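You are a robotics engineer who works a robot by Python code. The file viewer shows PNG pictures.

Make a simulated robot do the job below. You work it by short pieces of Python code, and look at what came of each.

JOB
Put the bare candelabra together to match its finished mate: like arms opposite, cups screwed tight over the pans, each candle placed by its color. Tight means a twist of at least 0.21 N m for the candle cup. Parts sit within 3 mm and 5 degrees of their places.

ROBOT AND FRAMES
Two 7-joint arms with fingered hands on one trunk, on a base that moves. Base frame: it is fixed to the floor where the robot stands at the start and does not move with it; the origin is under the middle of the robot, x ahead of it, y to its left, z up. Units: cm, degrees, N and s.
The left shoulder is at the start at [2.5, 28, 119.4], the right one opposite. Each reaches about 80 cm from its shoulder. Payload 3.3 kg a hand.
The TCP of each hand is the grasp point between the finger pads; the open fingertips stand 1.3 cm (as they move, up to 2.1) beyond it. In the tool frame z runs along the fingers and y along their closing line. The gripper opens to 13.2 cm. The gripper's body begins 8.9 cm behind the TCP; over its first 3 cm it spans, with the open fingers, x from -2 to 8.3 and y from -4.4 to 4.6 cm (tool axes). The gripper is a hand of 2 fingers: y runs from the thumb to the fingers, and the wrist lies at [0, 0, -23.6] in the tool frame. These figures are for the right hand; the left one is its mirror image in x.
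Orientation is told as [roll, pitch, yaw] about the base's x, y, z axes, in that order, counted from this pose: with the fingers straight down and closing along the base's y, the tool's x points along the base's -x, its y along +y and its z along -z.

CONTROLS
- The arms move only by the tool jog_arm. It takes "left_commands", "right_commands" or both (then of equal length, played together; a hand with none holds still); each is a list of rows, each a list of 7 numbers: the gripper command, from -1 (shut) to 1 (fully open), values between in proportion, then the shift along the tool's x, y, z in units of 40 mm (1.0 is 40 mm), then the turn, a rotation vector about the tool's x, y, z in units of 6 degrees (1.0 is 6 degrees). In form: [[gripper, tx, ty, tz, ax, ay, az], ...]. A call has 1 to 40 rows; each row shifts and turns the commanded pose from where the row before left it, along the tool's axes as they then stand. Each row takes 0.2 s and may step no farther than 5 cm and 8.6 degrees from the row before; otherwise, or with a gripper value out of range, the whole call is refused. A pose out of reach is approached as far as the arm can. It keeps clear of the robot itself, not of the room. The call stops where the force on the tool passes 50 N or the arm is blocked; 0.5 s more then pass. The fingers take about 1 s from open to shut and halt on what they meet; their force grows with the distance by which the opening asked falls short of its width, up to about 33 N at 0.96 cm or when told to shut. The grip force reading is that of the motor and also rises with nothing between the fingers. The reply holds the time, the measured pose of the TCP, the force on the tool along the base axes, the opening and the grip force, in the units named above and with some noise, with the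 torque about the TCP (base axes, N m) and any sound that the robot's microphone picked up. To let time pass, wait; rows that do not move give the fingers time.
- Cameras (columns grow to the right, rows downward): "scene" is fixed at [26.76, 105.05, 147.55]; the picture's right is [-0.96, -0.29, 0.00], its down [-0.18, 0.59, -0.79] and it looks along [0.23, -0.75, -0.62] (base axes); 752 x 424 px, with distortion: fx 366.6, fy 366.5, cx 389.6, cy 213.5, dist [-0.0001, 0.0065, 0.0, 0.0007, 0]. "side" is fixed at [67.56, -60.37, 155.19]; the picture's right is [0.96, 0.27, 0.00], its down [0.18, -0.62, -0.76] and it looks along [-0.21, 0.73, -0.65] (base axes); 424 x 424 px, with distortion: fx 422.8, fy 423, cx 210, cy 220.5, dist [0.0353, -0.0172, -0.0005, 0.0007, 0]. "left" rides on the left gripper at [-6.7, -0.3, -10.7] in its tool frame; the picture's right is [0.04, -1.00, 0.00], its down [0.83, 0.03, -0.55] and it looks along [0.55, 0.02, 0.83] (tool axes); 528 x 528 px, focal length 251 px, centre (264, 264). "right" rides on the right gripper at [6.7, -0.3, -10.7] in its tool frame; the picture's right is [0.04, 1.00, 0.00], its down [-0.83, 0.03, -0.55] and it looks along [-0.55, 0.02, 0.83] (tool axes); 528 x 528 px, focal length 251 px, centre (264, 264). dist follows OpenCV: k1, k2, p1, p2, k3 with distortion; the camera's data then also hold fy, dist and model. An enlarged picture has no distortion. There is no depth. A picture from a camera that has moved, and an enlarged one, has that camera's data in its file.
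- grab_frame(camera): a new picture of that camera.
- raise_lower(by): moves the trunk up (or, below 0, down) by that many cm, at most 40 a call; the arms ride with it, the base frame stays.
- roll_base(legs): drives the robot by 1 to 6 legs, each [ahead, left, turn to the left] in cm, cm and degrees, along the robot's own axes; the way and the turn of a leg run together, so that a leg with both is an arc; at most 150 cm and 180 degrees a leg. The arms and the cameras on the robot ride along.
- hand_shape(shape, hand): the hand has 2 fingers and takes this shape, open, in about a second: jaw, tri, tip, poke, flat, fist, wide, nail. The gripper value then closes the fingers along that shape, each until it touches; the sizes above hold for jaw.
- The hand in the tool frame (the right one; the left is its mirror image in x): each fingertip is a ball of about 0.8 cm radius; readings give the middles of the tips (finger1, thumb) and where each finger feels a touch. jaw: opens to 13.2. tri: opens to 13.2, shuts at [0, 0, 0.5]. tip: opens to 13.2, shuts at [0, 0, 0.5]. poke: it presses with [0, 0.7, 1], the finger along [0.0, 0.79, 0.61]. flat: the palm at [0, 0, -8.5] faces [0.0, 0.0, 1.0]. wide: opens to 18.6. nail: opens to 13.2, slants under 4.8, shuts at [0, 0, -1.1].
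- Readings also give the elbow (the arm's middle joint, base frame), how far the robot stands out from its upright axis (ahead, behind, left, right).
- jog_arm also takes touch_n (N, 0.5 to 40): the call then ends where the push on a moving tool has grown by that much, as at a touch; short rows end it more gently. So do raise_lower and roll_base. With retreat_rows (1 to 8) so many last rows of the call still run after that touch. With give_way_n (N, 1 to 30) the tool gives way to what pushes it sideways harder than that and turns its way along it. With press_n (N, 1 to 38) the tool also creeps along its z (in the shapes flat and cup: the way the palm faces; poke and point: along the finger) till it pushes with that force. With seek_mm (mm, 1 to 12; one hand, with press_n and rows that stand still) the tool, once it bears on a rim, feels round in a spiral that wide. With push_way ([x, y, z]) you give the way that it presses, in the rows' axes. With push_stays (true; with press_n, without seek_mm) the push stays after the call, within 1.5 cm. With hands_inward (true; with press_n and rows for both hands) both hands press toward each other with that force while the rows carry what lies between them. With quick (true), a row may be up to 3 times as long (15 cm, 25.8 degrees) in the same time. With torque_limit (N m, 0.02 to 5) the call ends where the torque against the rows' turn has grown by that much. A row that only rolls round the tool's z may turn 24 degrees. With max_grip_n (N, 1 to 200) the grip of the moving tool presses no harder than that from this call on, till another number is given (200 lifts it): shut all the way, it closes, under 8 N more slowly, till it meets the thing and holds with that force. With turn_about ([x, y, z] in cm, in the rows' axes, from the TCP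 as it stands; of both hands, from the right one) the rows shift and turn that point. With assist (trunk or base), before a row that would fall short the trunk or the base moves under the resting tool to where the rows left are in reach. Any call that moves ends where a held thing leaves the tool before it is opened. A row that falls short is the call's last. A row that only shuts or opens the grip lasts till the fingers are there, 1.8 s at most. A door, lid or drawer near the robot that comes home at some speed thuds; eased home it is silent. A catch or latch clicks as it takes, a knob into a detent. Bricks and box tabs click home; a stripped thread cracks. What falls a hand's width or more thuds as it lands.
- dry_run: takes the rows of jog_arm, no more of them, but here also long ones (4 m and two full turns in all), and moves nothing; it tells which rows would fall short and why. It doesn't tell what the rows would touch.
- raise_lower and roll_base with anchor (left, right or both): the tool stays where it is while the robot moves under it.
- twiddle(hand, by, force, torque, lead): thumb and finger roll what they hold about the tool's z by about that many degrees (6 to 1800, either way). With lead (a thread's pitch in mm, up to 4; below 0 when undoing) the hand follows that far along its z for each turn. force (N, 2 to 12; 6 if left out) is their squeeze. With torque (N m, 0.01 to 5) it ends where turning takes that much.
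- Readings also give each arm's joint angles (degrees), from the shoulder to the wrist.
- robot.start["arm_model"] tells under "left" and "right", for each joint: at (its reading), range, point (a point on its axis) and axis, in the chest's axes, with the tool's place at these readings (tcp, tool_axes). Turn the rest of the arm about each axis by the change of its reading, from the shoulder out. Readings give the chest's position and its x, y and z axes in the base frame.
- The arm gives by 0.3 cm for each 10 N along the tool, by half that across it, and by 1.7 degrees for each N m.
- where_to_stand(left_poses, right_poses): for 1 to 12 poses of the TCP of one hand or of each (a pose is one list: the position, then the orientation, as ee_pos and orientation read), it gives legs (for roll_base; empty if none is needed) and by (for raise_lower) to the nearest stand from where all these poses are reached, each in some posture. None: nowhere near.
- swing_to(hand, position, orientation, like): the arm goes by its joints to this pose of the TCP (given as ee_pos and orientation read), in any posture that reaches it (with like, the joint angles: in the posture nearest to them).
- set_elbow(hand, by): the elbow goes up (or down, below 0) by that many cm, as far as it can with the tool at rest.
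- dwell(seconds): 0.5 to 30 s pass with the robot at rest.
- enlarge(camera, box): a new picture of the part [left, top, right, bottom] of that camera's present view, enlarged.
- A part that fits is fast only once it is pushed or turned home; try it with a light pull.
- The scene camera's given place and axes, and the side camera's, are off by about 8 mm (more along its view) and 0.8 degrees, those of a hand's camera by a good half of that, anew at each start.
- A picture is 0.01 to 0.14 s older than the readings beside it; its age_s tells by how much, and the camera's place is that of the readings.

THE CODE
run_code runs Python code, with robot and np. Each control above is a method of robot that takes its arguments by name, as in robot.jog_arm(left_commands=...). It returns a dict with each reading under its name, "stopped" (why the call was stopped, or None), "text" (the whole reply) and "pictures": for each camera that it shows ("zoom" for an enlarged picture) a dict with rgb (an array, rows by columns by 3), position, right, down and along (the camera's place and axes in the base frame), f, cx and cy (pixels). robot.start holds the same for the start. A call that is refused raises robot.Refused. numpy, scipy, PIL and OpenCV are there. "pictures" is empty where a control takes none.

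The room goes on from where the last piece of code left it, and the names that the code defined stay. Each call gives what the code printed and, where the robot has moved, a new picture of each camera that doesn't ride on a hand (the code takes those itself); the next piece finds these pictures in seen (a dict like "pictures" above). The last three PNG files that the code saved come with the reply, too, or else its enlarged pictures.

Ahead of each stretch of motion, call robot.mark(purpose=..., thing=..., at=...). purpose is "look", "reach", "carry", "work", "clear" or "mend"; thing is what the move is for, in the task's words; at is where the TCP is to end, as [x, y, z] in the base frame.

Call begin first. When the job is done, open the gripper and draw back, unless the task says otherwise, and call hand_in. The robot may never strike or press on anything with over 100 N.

Request:
begin()

```text
The code runs in /workdir/runs/start0.
t: 0.0
left_ee_pos: [43.21, 37.44, 100.93]
left_orientation: [-0.1, 0.1, 0.0]
left_force: [0.1, -0.1, -0.6]
left_wrist_torque: [0.01, 0.01, 0.0]
left_opening: 13.21
left_gripper_force: 0.1
left_shape: jaw
left_fingertips: [[0.02, 7.4, 0.5], [0.0, -7.47, 0.46]]
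left_joint angles: [127.6, 38.4, -125.6, 85.0, -81.3, 28.2, -140.0]
left_elbow: [23.17, 44.33, 132.11]
right_ee_pos: [28.42, 0.5, 100.91]
right_orientation: [0.0, 0.1, 0.0]
right_force: [0.2, -1.3, 0.0]
right_wrist_torque: [0.02, 0.01, -0.01]
right_opening: 13.19
right_gripper_force: 0.1
right_shape: jaw
right_fingertips: [[0.07, 7.39, 0.46], [0.07, -7.43, 0.53]]
right_joint angles: [117.7, -9.4, -88.4, 96.9, -83.7, 25.1, 108.1]
right_elbow: [27.96, -20.32, 131.74]
trunk travel left (down, up): [-47.5, 28.6]
robot x, y, heading: [-0.01, 0.04, 0.1]
stands out: [52.3, 28.0, 52.2, 33.8]
chest position: [0.99, 0.14, 119.26]
chest axes: [[0.9996, -0.0001, -0.0297], [0.0, 1.0, -0.0018], [0.0297, 0.0018, 0.9996]]
at 0 s; pictures: scene, side
```

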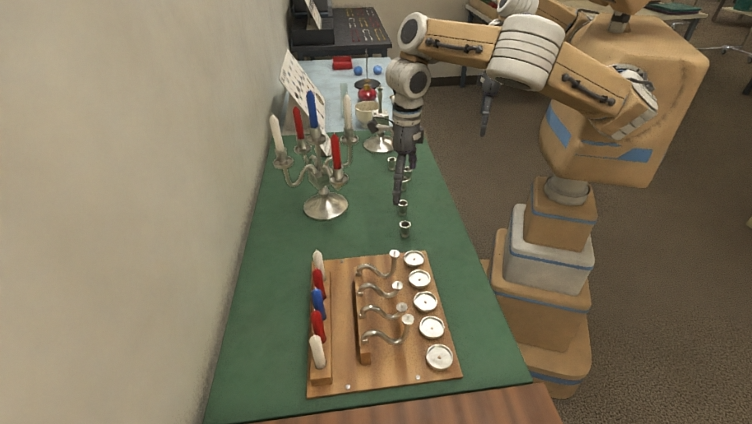

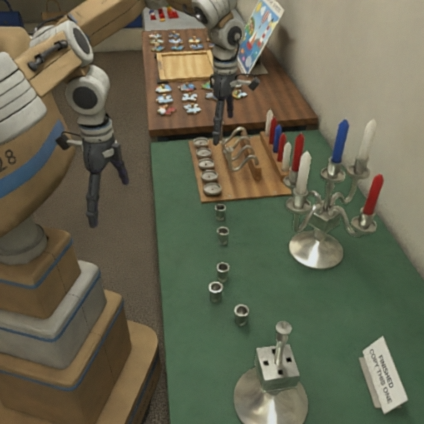

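```python
import os, json
from PIL import Image
print(robot.start.keys())
print(robot.start['text'])
print(robot.start['arm_model'])
for k,v in robot.start['pictures'].items():
    print(k, {a:b for a,b in v.items() if a!='rgb'})
def save(p,name,scale=1):
    im=Image.fromarray(np.asarray(p['rgb']).astype(np.uint8))
    if scale!=1: im=im.resize((int(im.width*scale),int(im.height*scale)),Image.LANCZOS)
    im.save(name)
Z={}
def zoom(cam,box,name):
    r=robot.enlarge(camera=cam,box=box)
    p=r['pictures']['zoom']; Z[name]=p
    save(p,name+'.png')
    print(name,p['rgb'].shape,{a:b for a,b in p.items() if a!='rgb'})
    return p
zoom('scene',[290,230,480,410],'s_board')
zoom('scene',[255,80,435,240],'s_cand')
zoom('side',[210,290,330,424],'d_bare')
```

```text
dict_keys(['stopped', 'text', 't', 'left_ee_pos', 'left_orientation', 'left_force', 'left_wrist_torque', 'left_opening', 'left_gripper_force', 'left_shape', 'left_fingertips', 'left_joint angles', 'left_elbow', 'right_ee_pos', 'right_orientation', 'right_force', 'right_wrist_torque', 'right_opening', 'right_gripper_force', 'right_shape', 'right_fingertips', 'right_joint angles', 'right_elbow', 'trunk travel left (down, up)', 'robot x, y, heading', 'stands out', 'chest position', 'chest axes', 'pictures', 'arm_model'])
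t: 0.0
left_ee_pos: [43.21, 37.44, 100.93]
left_orientation: [-0.1, 0.1, 0.0]
left_force: [0.1, -0.1, -0.6]
left_wrist_torque: [0.01, 0.01, 0.0]
left_opening: 13.21
left_gripper_force: 0.1
left_shape: jaw
left_fingertips: [[0.02, 7.4, 0.5], [0.0, -7.47, 0.46]]
left_joint angles: [127.6, 38.4, -125.6, 85.0, -81.3, 28.2, -140.0]
left_elbow: [23.17, 44.33, 132.11]
right_ee_pos: [28.42, 0.5, 100.91]
right_orientation: [0.0, 0.1, 0.0]
right_force: [0.2, -1.3, 0.0]
right_wrist_torque: [0.02, 0.01, -0.01]
right_opening: 13.19
right_gripper_force: 0.1
right_shape: jaw
right_fingertips: [[0.07, 7.39, 0.46], [0.07, -7.43, 0.53]]
right_joint angles: [117.7, -9.4, -88.4, 96.9, -83.7, 25.1, 108.1]
right_elbow: [27.96, -20.32, 131.74]
trunk travel left (down, up): [-47.5, 28.6]
robot x, y, heading: [-0.01, 0.04, 0.1]
stands out: [52.3, 28.0, 52.2, 33.8]
chest position: [0.99, 0.14, 119.26]
chest axes: [[0.9996, -0.0001, -0.0297], [0.0, 1.0, -0.0018], [0.0297, 0.0018, 0.9996]]
{'left': {'at': [127.61, 38.44, -125.57, 85.02, -81.35, 28.24, -140.01], 'range': [[-66.0, 170.0], [-23.0, 147.0], [-147.0, 147.0], [2.0, 144.0], [-84.0, 84.0], [-115.0, 115.0], [-172.0, 172.0]], 'point': [[1.54, 21.2, 0.13], [1.54, 27.81, 0.14], [6.95, 33.23, 4.34], [21.7, 44.08, 13.73], [39.24, 34.49, 12.99], [41.59, 37.08, 6.83], [41.77, 37.09, 1.33]], 'axis': [[0.0001, -1.0, -0.0018], [-0.6133, -0.0014, 0.7899], [-0.6187, -0.6208, -0.4815], [0.2132, 0.4572, -0.8634], [-0.5507, -0.6737, -0.4928], [-0.7657, 0.6427, -0.023], [-0.0321, -0.0025, 0.9995]], 'slides': [False, False, False, False, False, False, False], 'tcp': [42.35, 37.13, -16.79], 'tool_axes': [[-0.9995, 0.0001, -0.0321], [0.0, 1.0, 0.0025], [0.0321, 0.0025, -0.9995]]}, 'right': {'at': [117.7, -9.45, -88.38, 96.86, -83.73, 25.11, 108.07], 'range': [[-66.0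, 170.0], [-23.0, 147.0], [-147.0, 147.0], [2.0, 144.0], [-84.0, 84.0], [-115.0, 115.0], [-172.0, 172.0]], 'point': [[1.55, -21.63, 0.05], [1.55, -28.24, 0.04], [9.16, -26.81, 4.07], [26.48, -20.69, 13.35], [23.7, -0.89, 12.56], [26.76, 0.06, 6.25], [26.94, 0.07, 0.75]], 'axis': [[0.0001, -1.0, -0.0018], [0.4682, 0.0016, -0.8836], [0.8716, 0.1634, 0.4621], [-0.4639, -0.0295, 0.8854], [0.8465, 0.28, 0.4528], [-0.3103, 0.9506, -0.0077], [0.0326, 0.0025, -0.9995]], 'slides': [False, False, False, False, False, False, False], 'tcp': [27.53, 0.12, -17.38], 'tool_axes': [[-0.9995, -0.0002, -0.0326], [-0.0003, 1.0, 0.0025], [0.0326, 0.0025, -0.9995]]}}
scene {'position': array([ 26.76, 105.05, 147.55]), 'right': array([-0.9578, -0.2875,  0.    ]), 'down': array([-0.177 ,  0.5896, -0.788 ]), 'along': array([ 0.2266, -0.7548, -0.6156]), 'f': 366.6, 'cx': 389.6, 'cy': 213.5, 'fy': 366.5, 'dist': array([-0.0001,  0.0065,  0.    ,  0.0007,  0.    ]), 'model': 'radial', 'age_s': 0.106}
right {'position': array([ 21.77,   0.24, 111.48]), 'right': array([-0.0413,  0.9992, -0.    ]), 'down': array([0.8342, 0.0345, 0.5505]), 'along': array([ 0.5501,  0.0228, -0.8349]), 'f': 250.9, 'cx': 264.0, 'cy': 264.0, 'age_s': 0.055}
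left {'position': array([ 49.78,  37.12, 111.55]), 'right': array([-4.020e-02, -9.992e-01,  8.000e-04]), 'down': array([-0.8318,  0.0339,  0.5541]), 'along': array([-0.5537,  0.0217, -0.8325]), 'f': 250.9, 'cx': 264.0, 'cy': 264.0, 'age_s': 0.026}
side {'position': array([ 67.56, -60.37, 155.19]), 'right': array([0.9622, 0.2725, 0.    ]), 'down': array([ 0.176 , -0.6213, -0.7636]), 'along': array([-0.2081,  0.7347, -0.6457]), 'f': 422.8, 'cx': 210.0, 'cy': 220.5, 'fy': 423.0, 'dist': array([ 0.0353, -0.0172, -0.0005,  0.0007,  0.    ]), 'model': 'radial', 'age_s': 0.053}
s_board (421, 752, 3) {'position': array([ 26.76, 105.05, 147.55]), 'right': array([-0.9578, -0.2875,  0.    ]), 'down': array([-0.177 ,  0.5896, -0.788 ]), 'along': array([ 0.2266, -0.7548, -0.6156]), 'f': 856.9, 'cx': 386.7, 'cy': -38.7, 'age_s': 0.106}
s_cand (421, 752, 3) {'position': array([ 26.76, 105.05, 147.55]), 'right': array([-0.9578, -0.2875,  0.    ]), 'down': array([-0.177 ,  0.5896, -0.788 ]), 'along': array([ 0.2266, -0.7548, -0.6156]), 'f': 962.9, 'cx': 493.2, 'cy': 350.8, 'age_s': 0.106}
d_bare (424, 424, 3) {'position': array([ 67.56, -60.37, 155.19]), 'right': array([0.9622, 0.2725, 0.    ]), 'down': array([ 0.176 , -0.6213, -0.7636]), 'along': array([-0.2081,  0.7347, -0.6457]), 'f': 1348.6, 'cx': 21.4, 'cy': -220.9, 'age_s': 0.053}
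at 0 s; pictures: s_board.png, s_cand.png, d_bare.png
```

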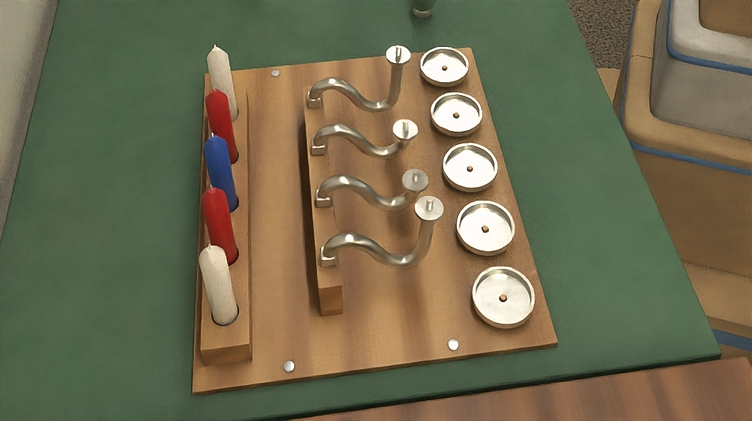

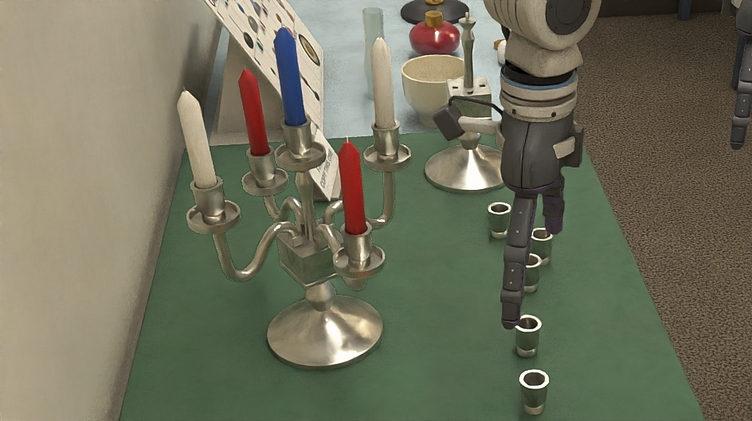

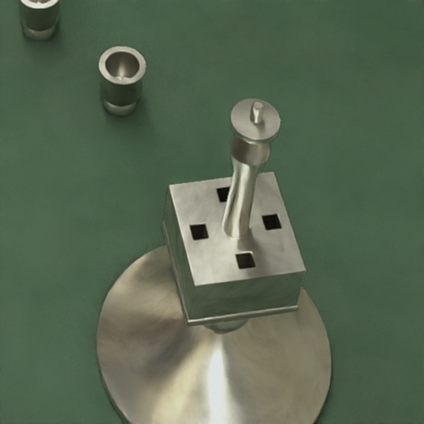

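```python
zoom('side',[270,110,400,280],'d_cand')
zoom('side',[180,100,310,210],'d_board')
zoom('side',[180,195,290,335],'d_cups')
```

```text
d_cand (424, 424, 3) {'position': array([ 67.56, -60.37, 155.19]), 'right': array([0.9622, 0.2725, 0.    ]), 'down': array([ 0.176 , -0.6213, -0.7636]), 'along': array([-0.2081,  0.7347, -0.6457]), 'f': 1057.8, 'cx': -98.8, 'cy': 275.3, 'age_s': 0.053}
d_board (424, 424, 3) {'position': array([ 67.56, -60.37, 155.19]), 'right': array([0.9622, 0.2725, 0.    ]), 'down': array([ 0.176 , -0.6213, -0.7636]), 'along': array([-0.2081,  0.7347, -0.6457]), 'f': 1381.3, 'cx': 98.0, 'cy': 425.1, 'age_s': 0.053}
d_cups (424, 424, 3) {'position': array([ 67.56, -60.37, 155.19]), 'right': array([0.9622, 0.2725, 0.    ]), 'down': array([ 0.176 , -0.6213, -0.7636]), 'along': array([-0.2081,  0.7347, -0.6457]), 'f': 1283.7, 'cx': 136.2, 'cy': 77.2, 'age_s': 0.053}
at 0 s; pictures: d_cand.png, d_board.png, d_cups.png
```

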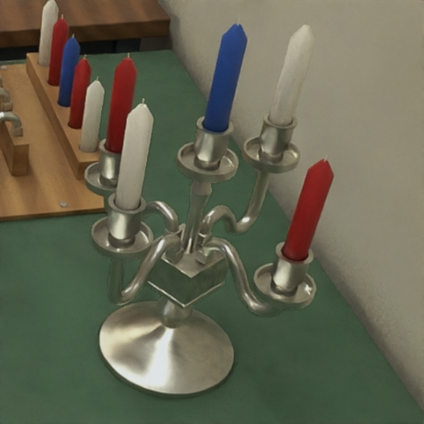

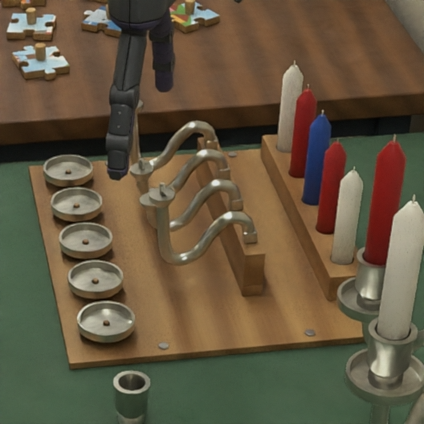

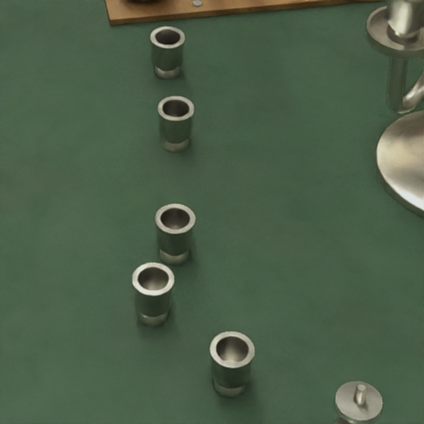

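```python
def grab(cam,name,scale=1):
    r=robot.grab_frame(camera=cam)
    p=r['pictures'][cam]; Z[name]=p
    save(p,name+'.png',scale)
    return p
grab('left','l0',1.5); grab('right','r0',1.5)
zoom('scene',[330,200,430,360],'s_arms')
```

```text
s_arms (421, 752, 3) {'position': array([ 26.76, 105.05, 147.55]), 'right': array([-0.9578, -0.2875,  0.    ]), 'down': array([-0.177 ,  0.5896, -0.788 ]), 'along': array([ 0.2266, -0.7548, -0.6156]), 'f': 963.4, 'cx': 401.3, 'cy': 35.3, 'age_s': 0.106}
at 0 s; pictures: l0.png, r0.png, s_arms.png
```

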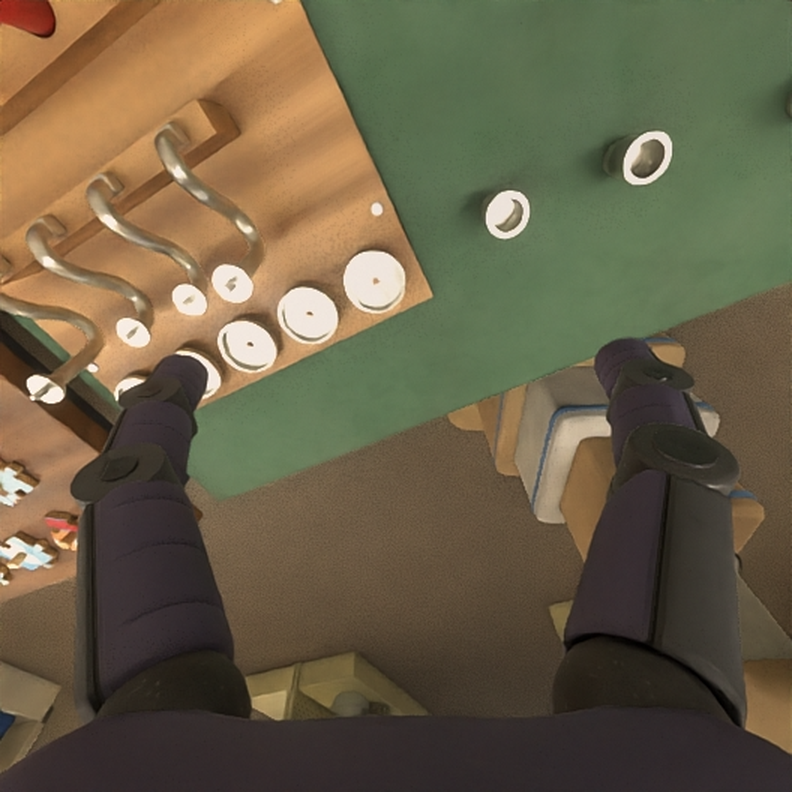

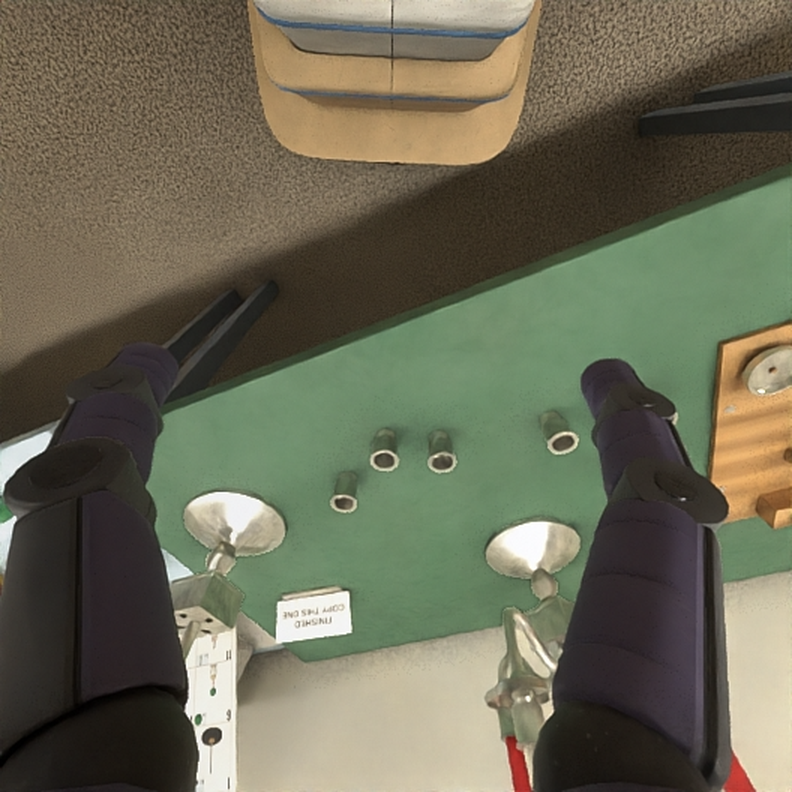

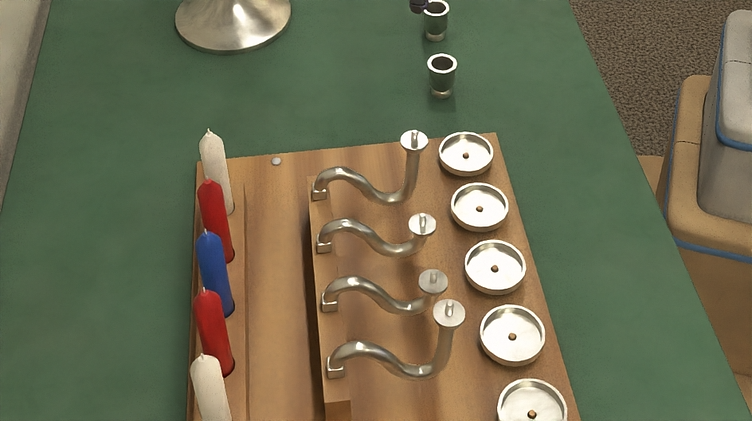

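```python
import cv2
def zq(cam,box,name):
    r=robot.enlarge(camera=cam,box=box)
    p=r['pictures']['zoom']; Z[name]=p
    return p
def show(name,scale=1.0,out=None,crop=None):
    im=Image.fromarray(np.asarray(Z[name]['rgb']).astype(np.uint8))
    if crop: im=im.crop(crop)
    if scale!=1: im=im.resize((int(im.width*scale),int(im.height*scale)),Image.BICUBIC)
    im.save((out or name)+'.png')
zq('scene',[335,240,460,311],'s1'); show('s1',2)
zq('scene',[335,300,460,371],'s2'); show('s2',2)
zq('side',[240,315,312,395],'d1'); show('d1',2)
for n in ['s1','s2','d1']: print(n,Z[n]['rgb'].shape,Z[n]['f'],Z[n]['cx'],Z[n]['cy'])
```

```text
s1 (421, 752, 3) 2168.5 329.5 -156.7
s2 (421, 752, 3) 2168.5 329.5 -511.6
d1 (424, 424, 3) 2258.0 -138.9 -502.9
at 0 s; pictures: s1.png, s2.png, d1.png
```

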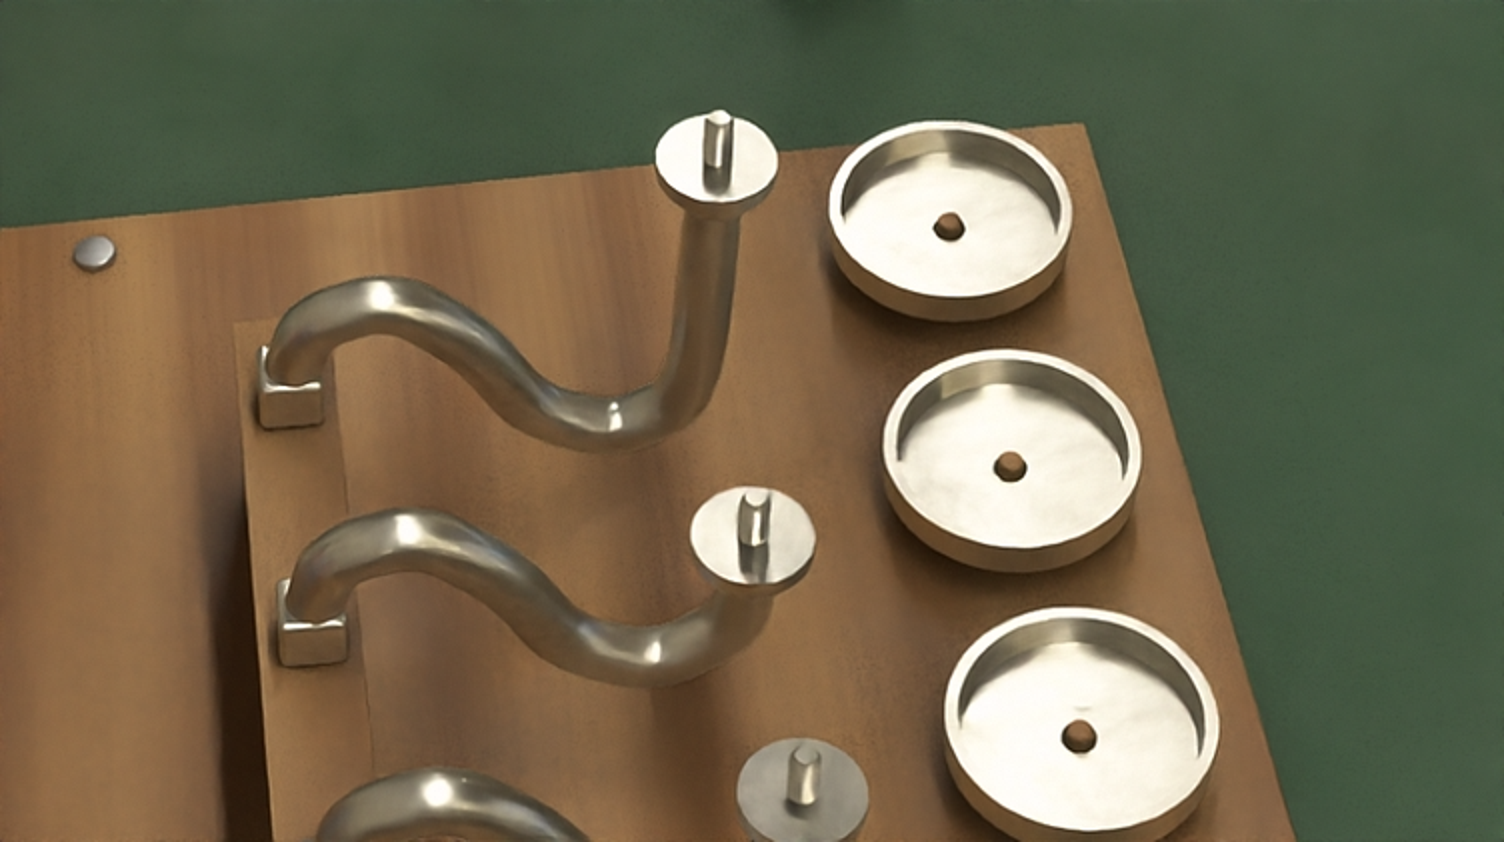

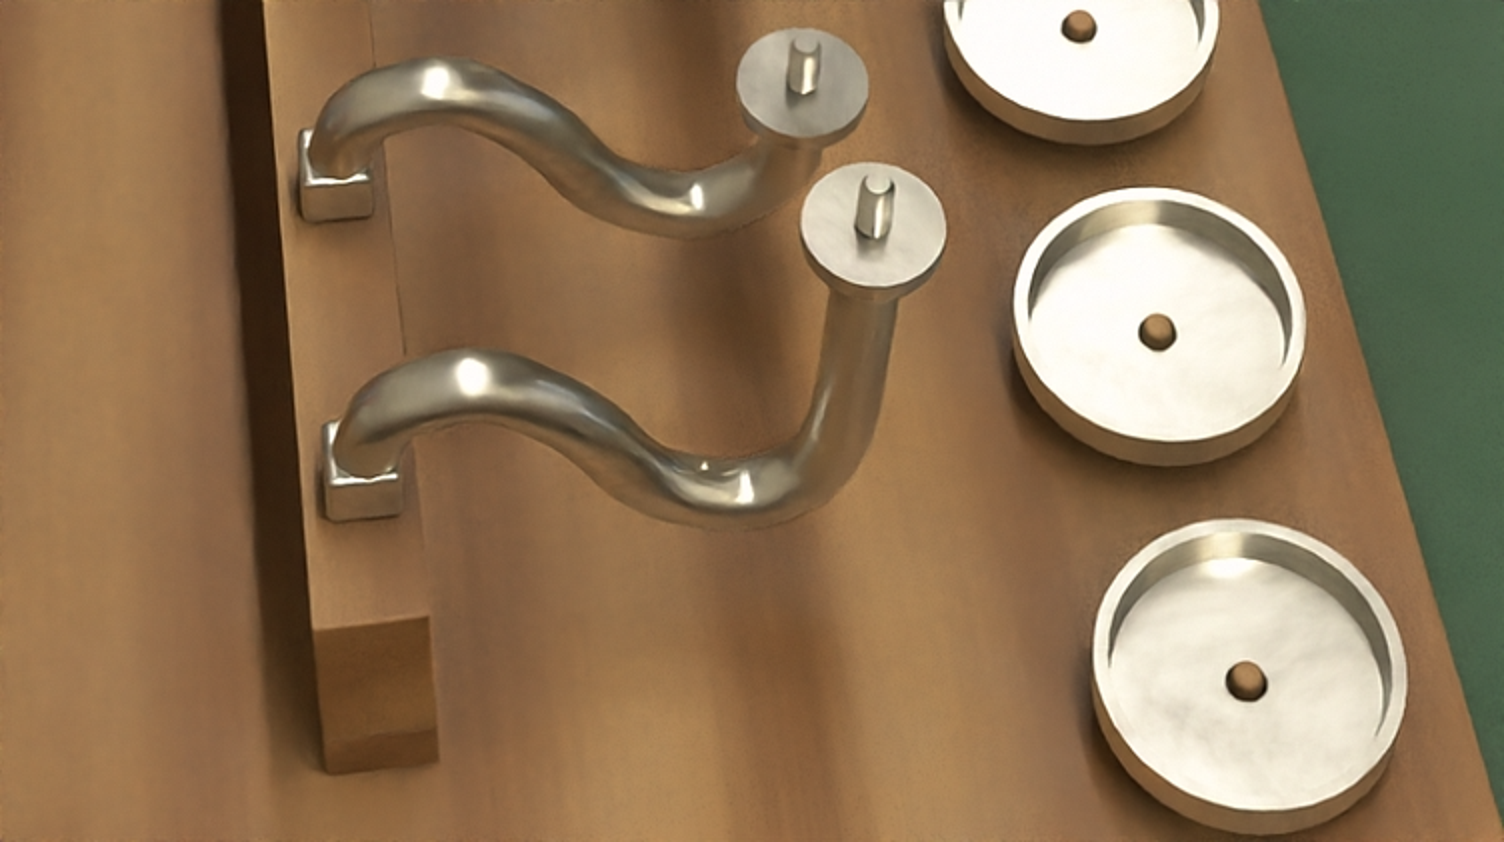

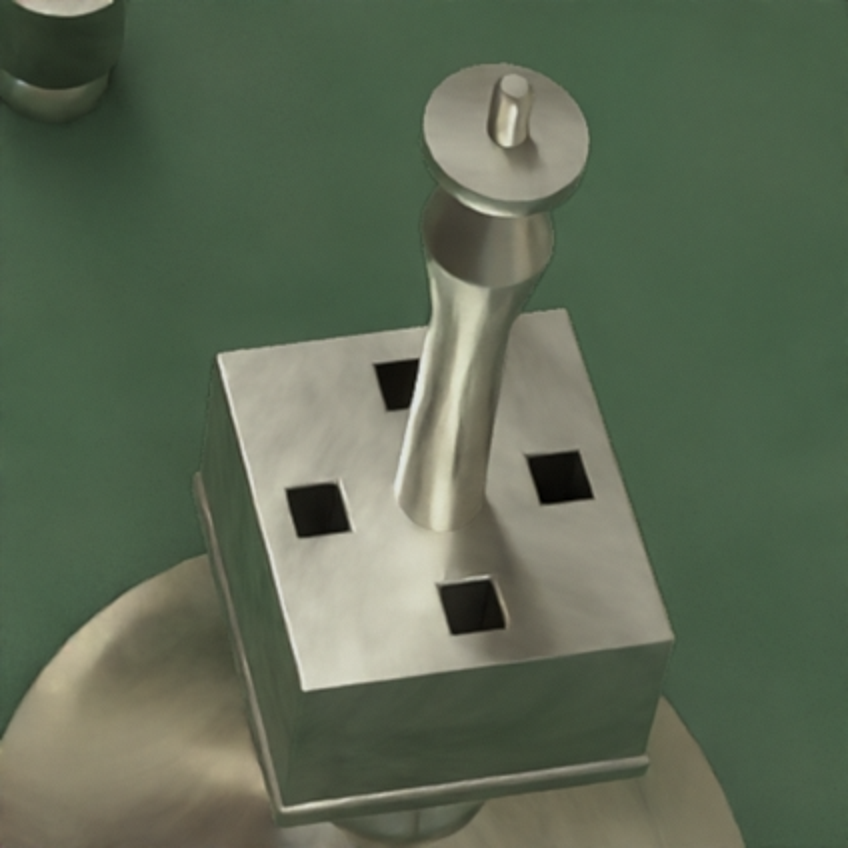

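```python
zq('side',[186,125,266,205],'d2'); show('d2',2.5)
zq('scene',[330,82,455,160],'s3'); show('s3',2)
zq('scene',[345,148,470,245],'s4'); show('s4',2)
```

```text
at 0 s; pictures: d2.png, s3.png, s4.png
```

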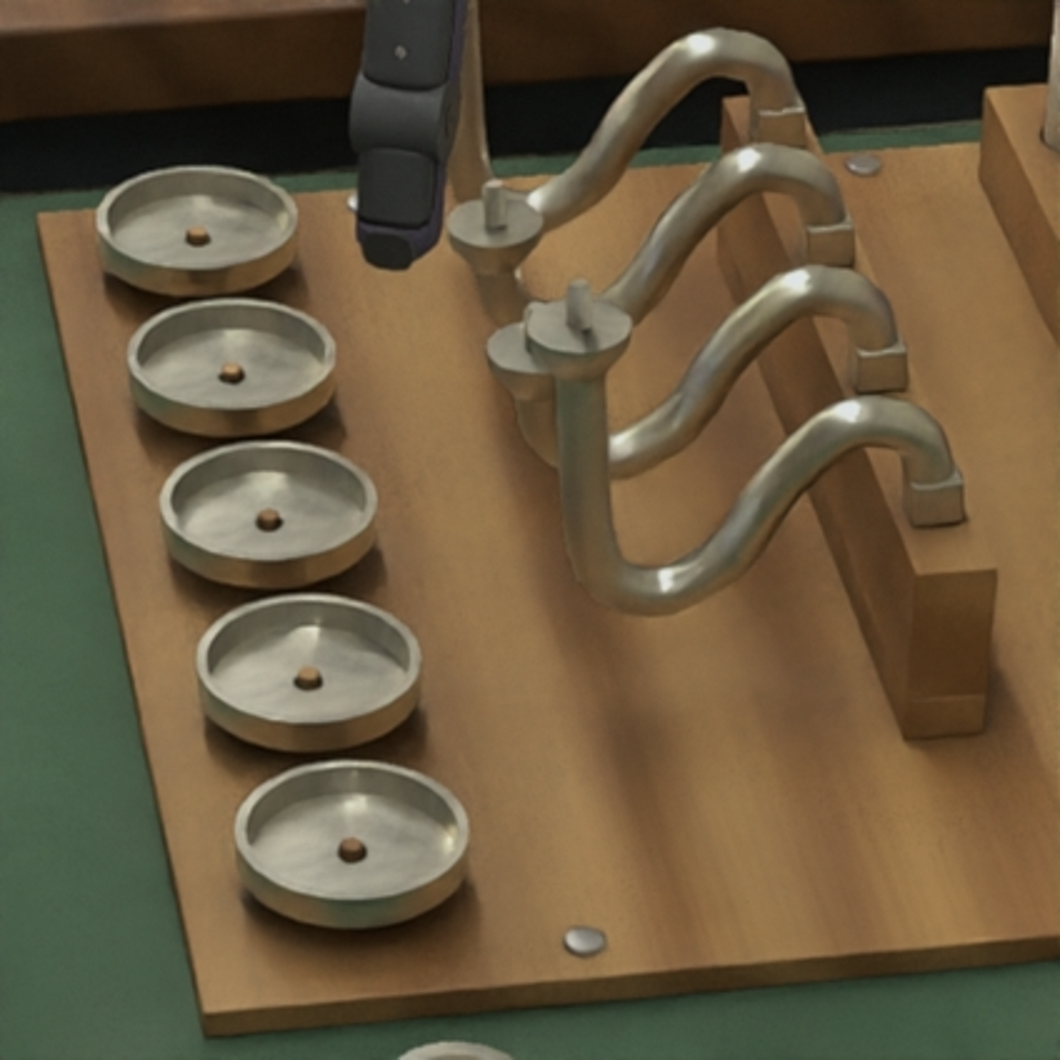

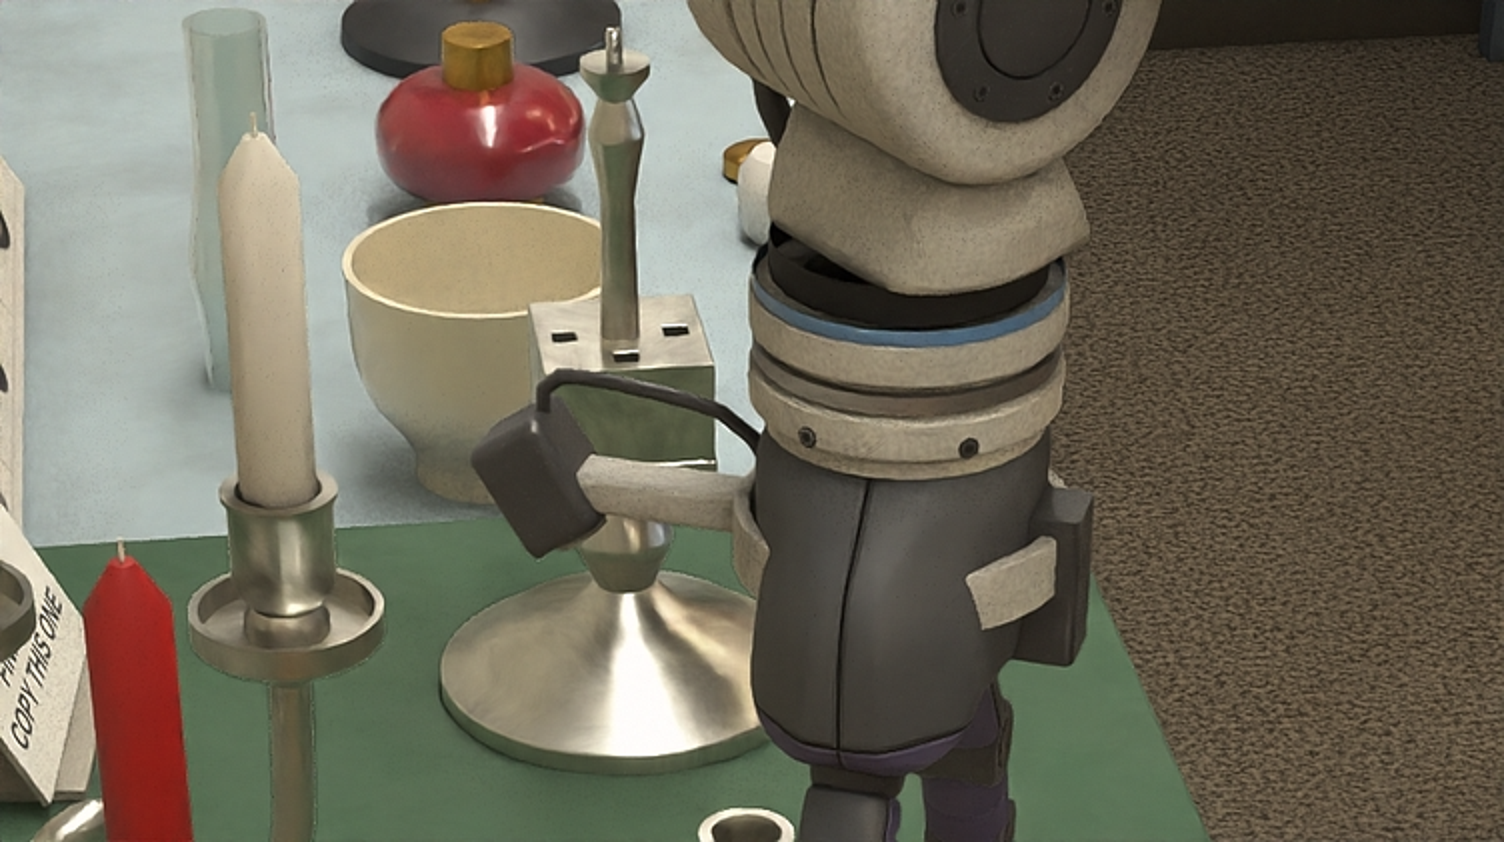

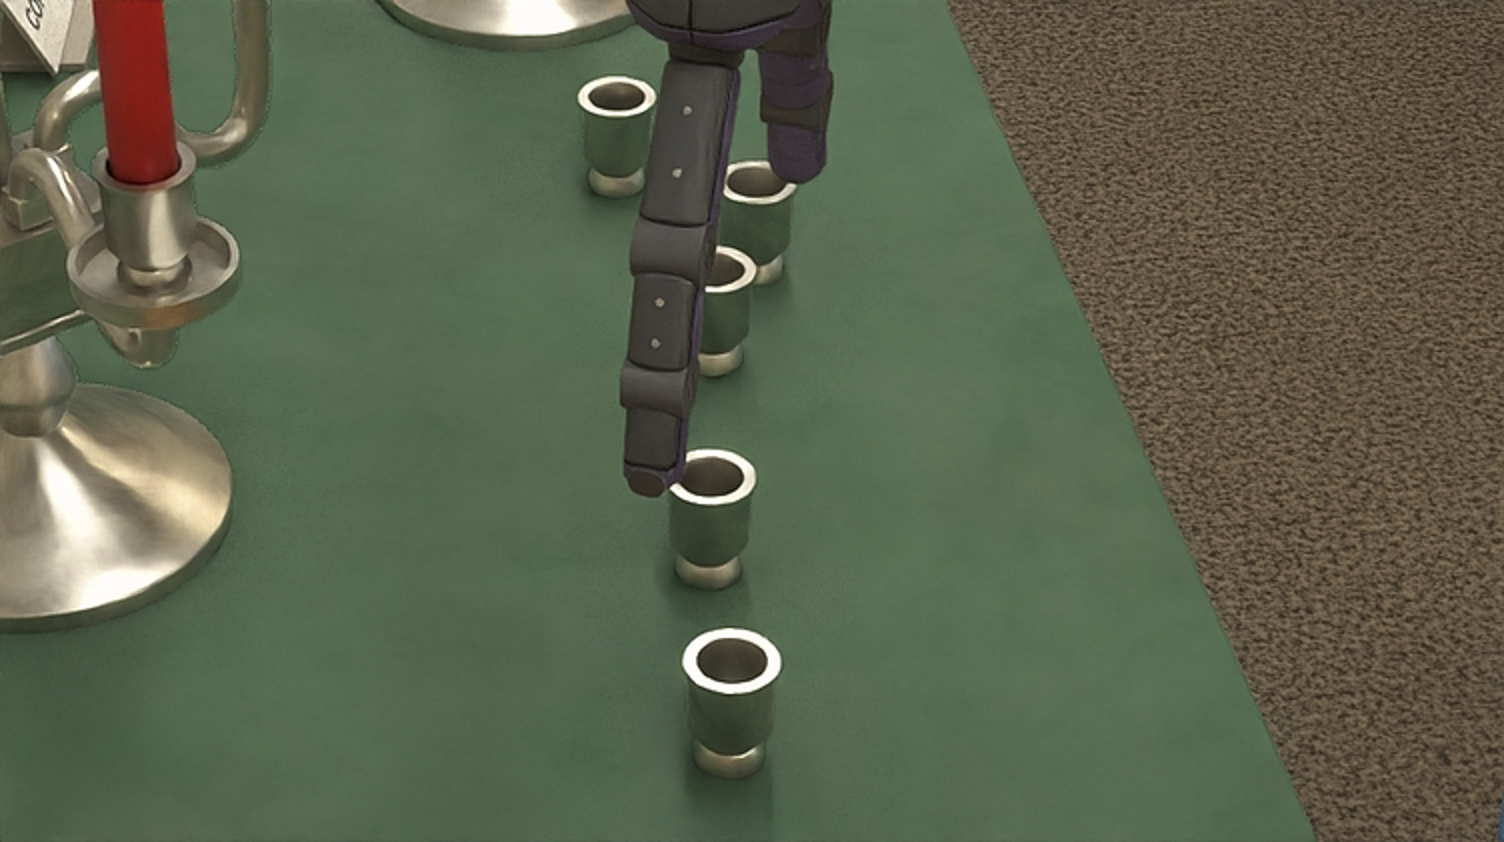

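```python
zq('side',[250,100,330,180],'d3'); show('d3',2.5)
zq('scene',[255,240,380,400],'s5'); show('s5',2)
zq('scene',[255,82,380,190],'s6'); show('s6',2)
```

```text
at 0 s; pictures: d3.png, s5.png, s6.png
```

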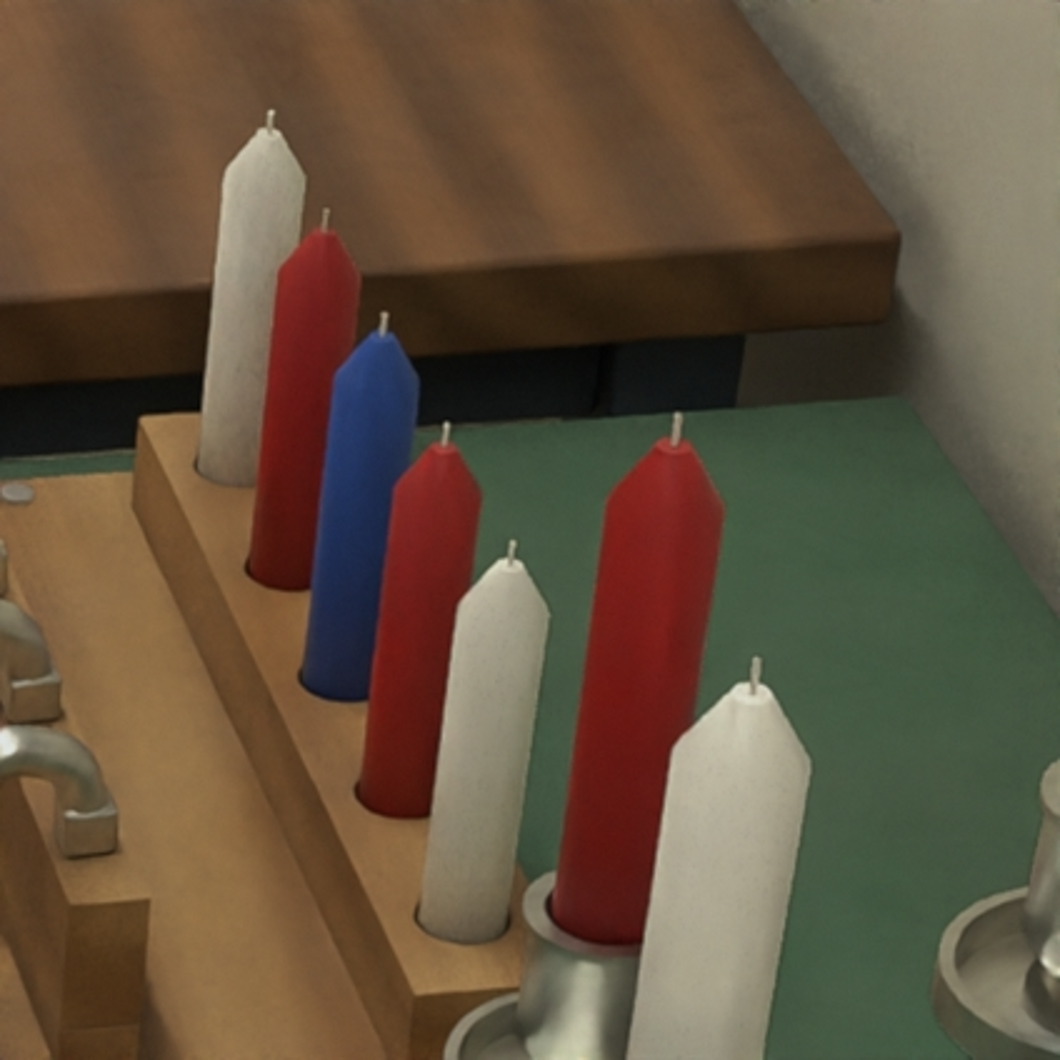

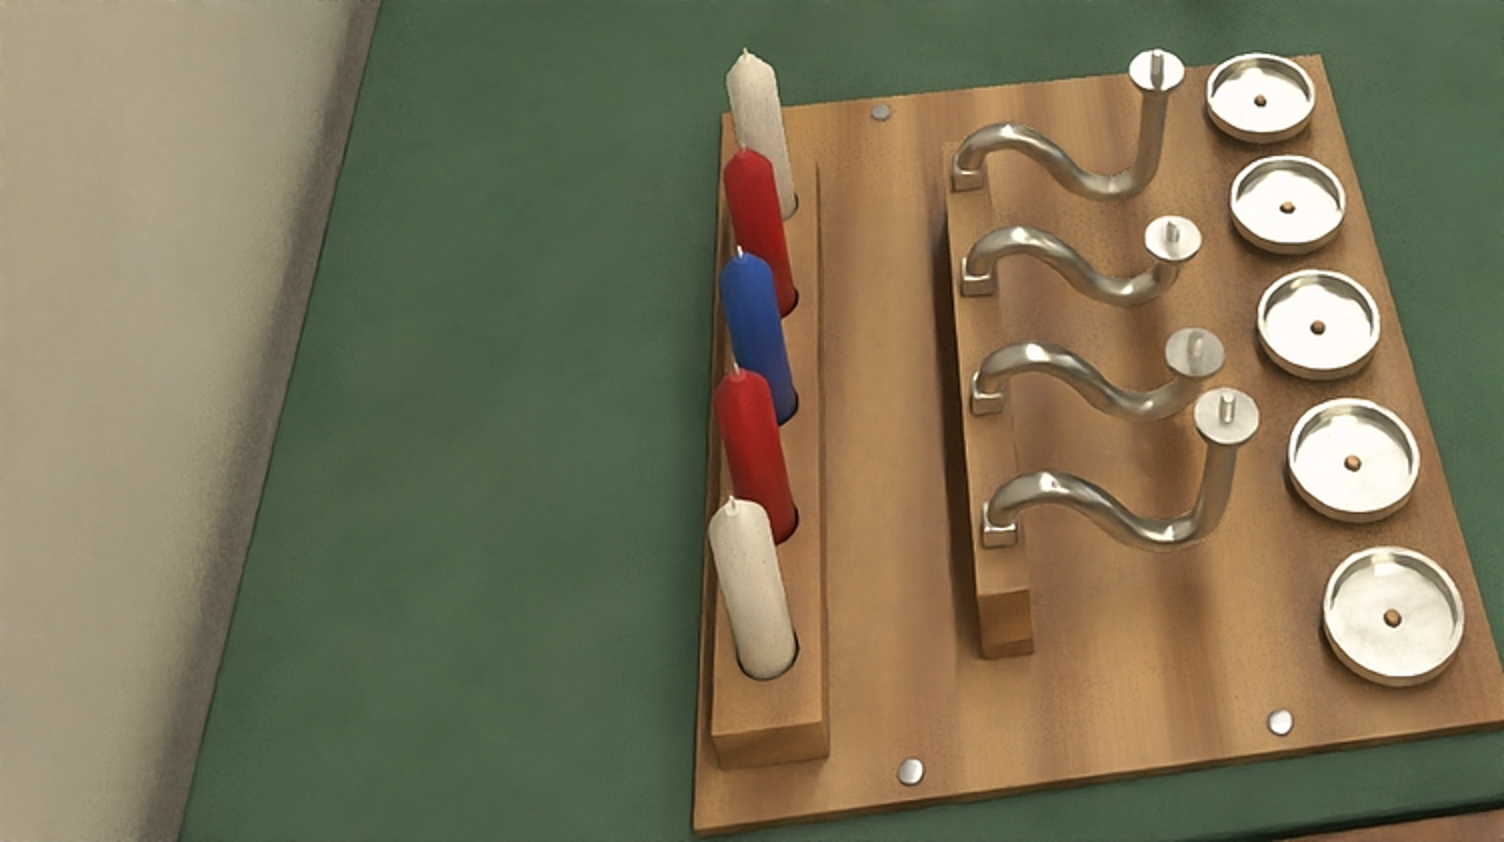

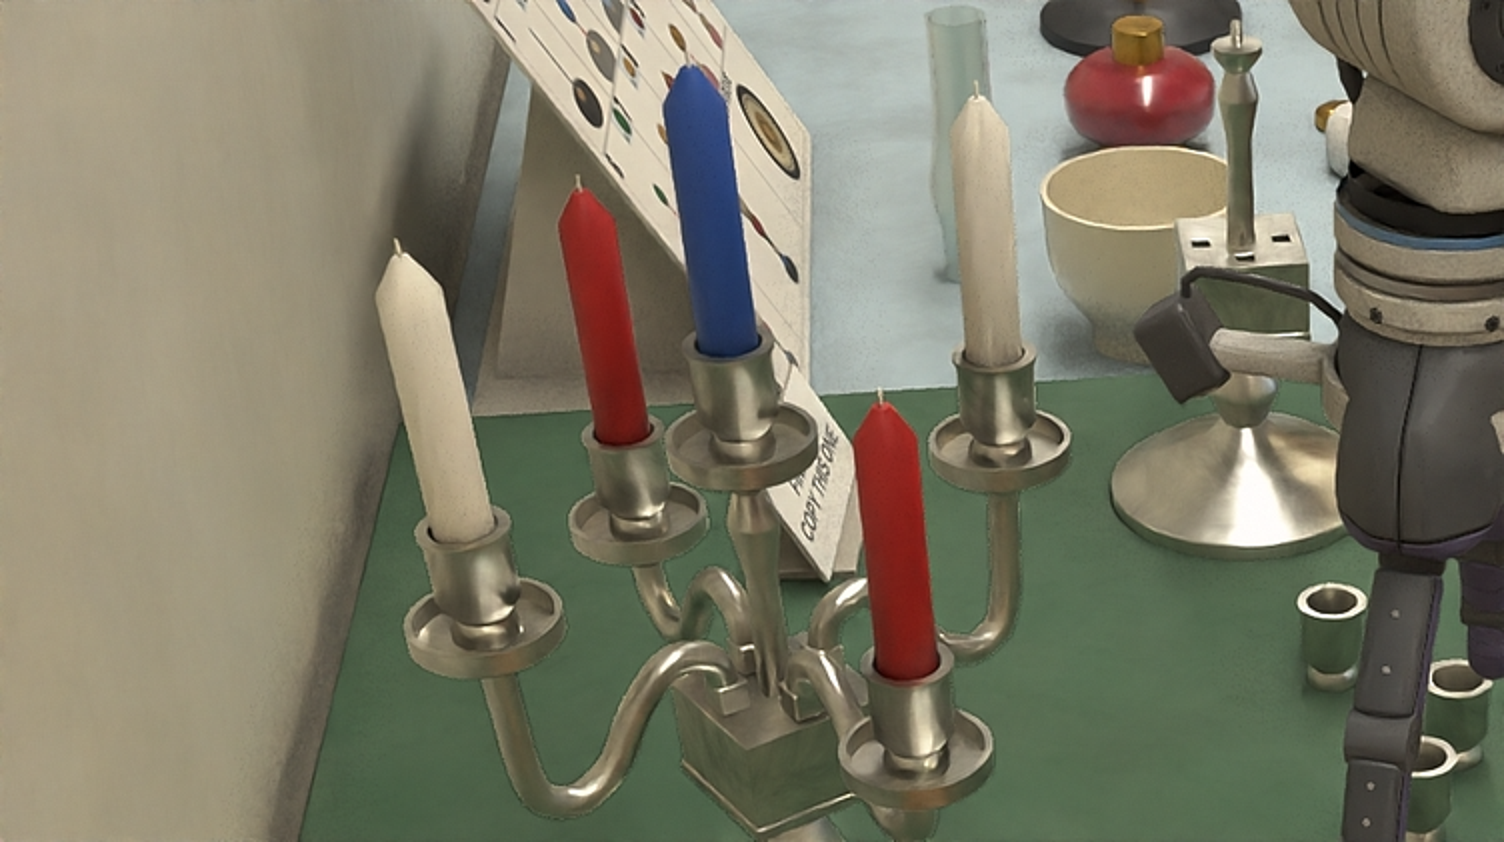

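```python
zq('left',[0,50,290,300],'l1'); show('l1',2.5)
zq('right',[100,260,400,450],'r1'); show('r1',2.5)
zq('side',[180,195,290,335],'d4'); show('d4',2.5)
for n in ['l1','r1','d4']: print(n,Z[n]['rgb'].shape,Z[n]['f'],Z[n]['cx'],Z[n]['cy'],Z[n]['position'])
```

```text
l1 (528, 528, 3) 456.8 480.7 426.0 [ 49.78  37.12 111.55]
r1 (528, 528, 3) 441.6 288.6 103.8 [ 21.77   0.24 111.48]
d4 (424, 424, 3) 1283.7 136.2 77.2 [ 67.56 -60.37 155.19]
at 0 s; pictures: l1.png, r1.png, d4.png
```

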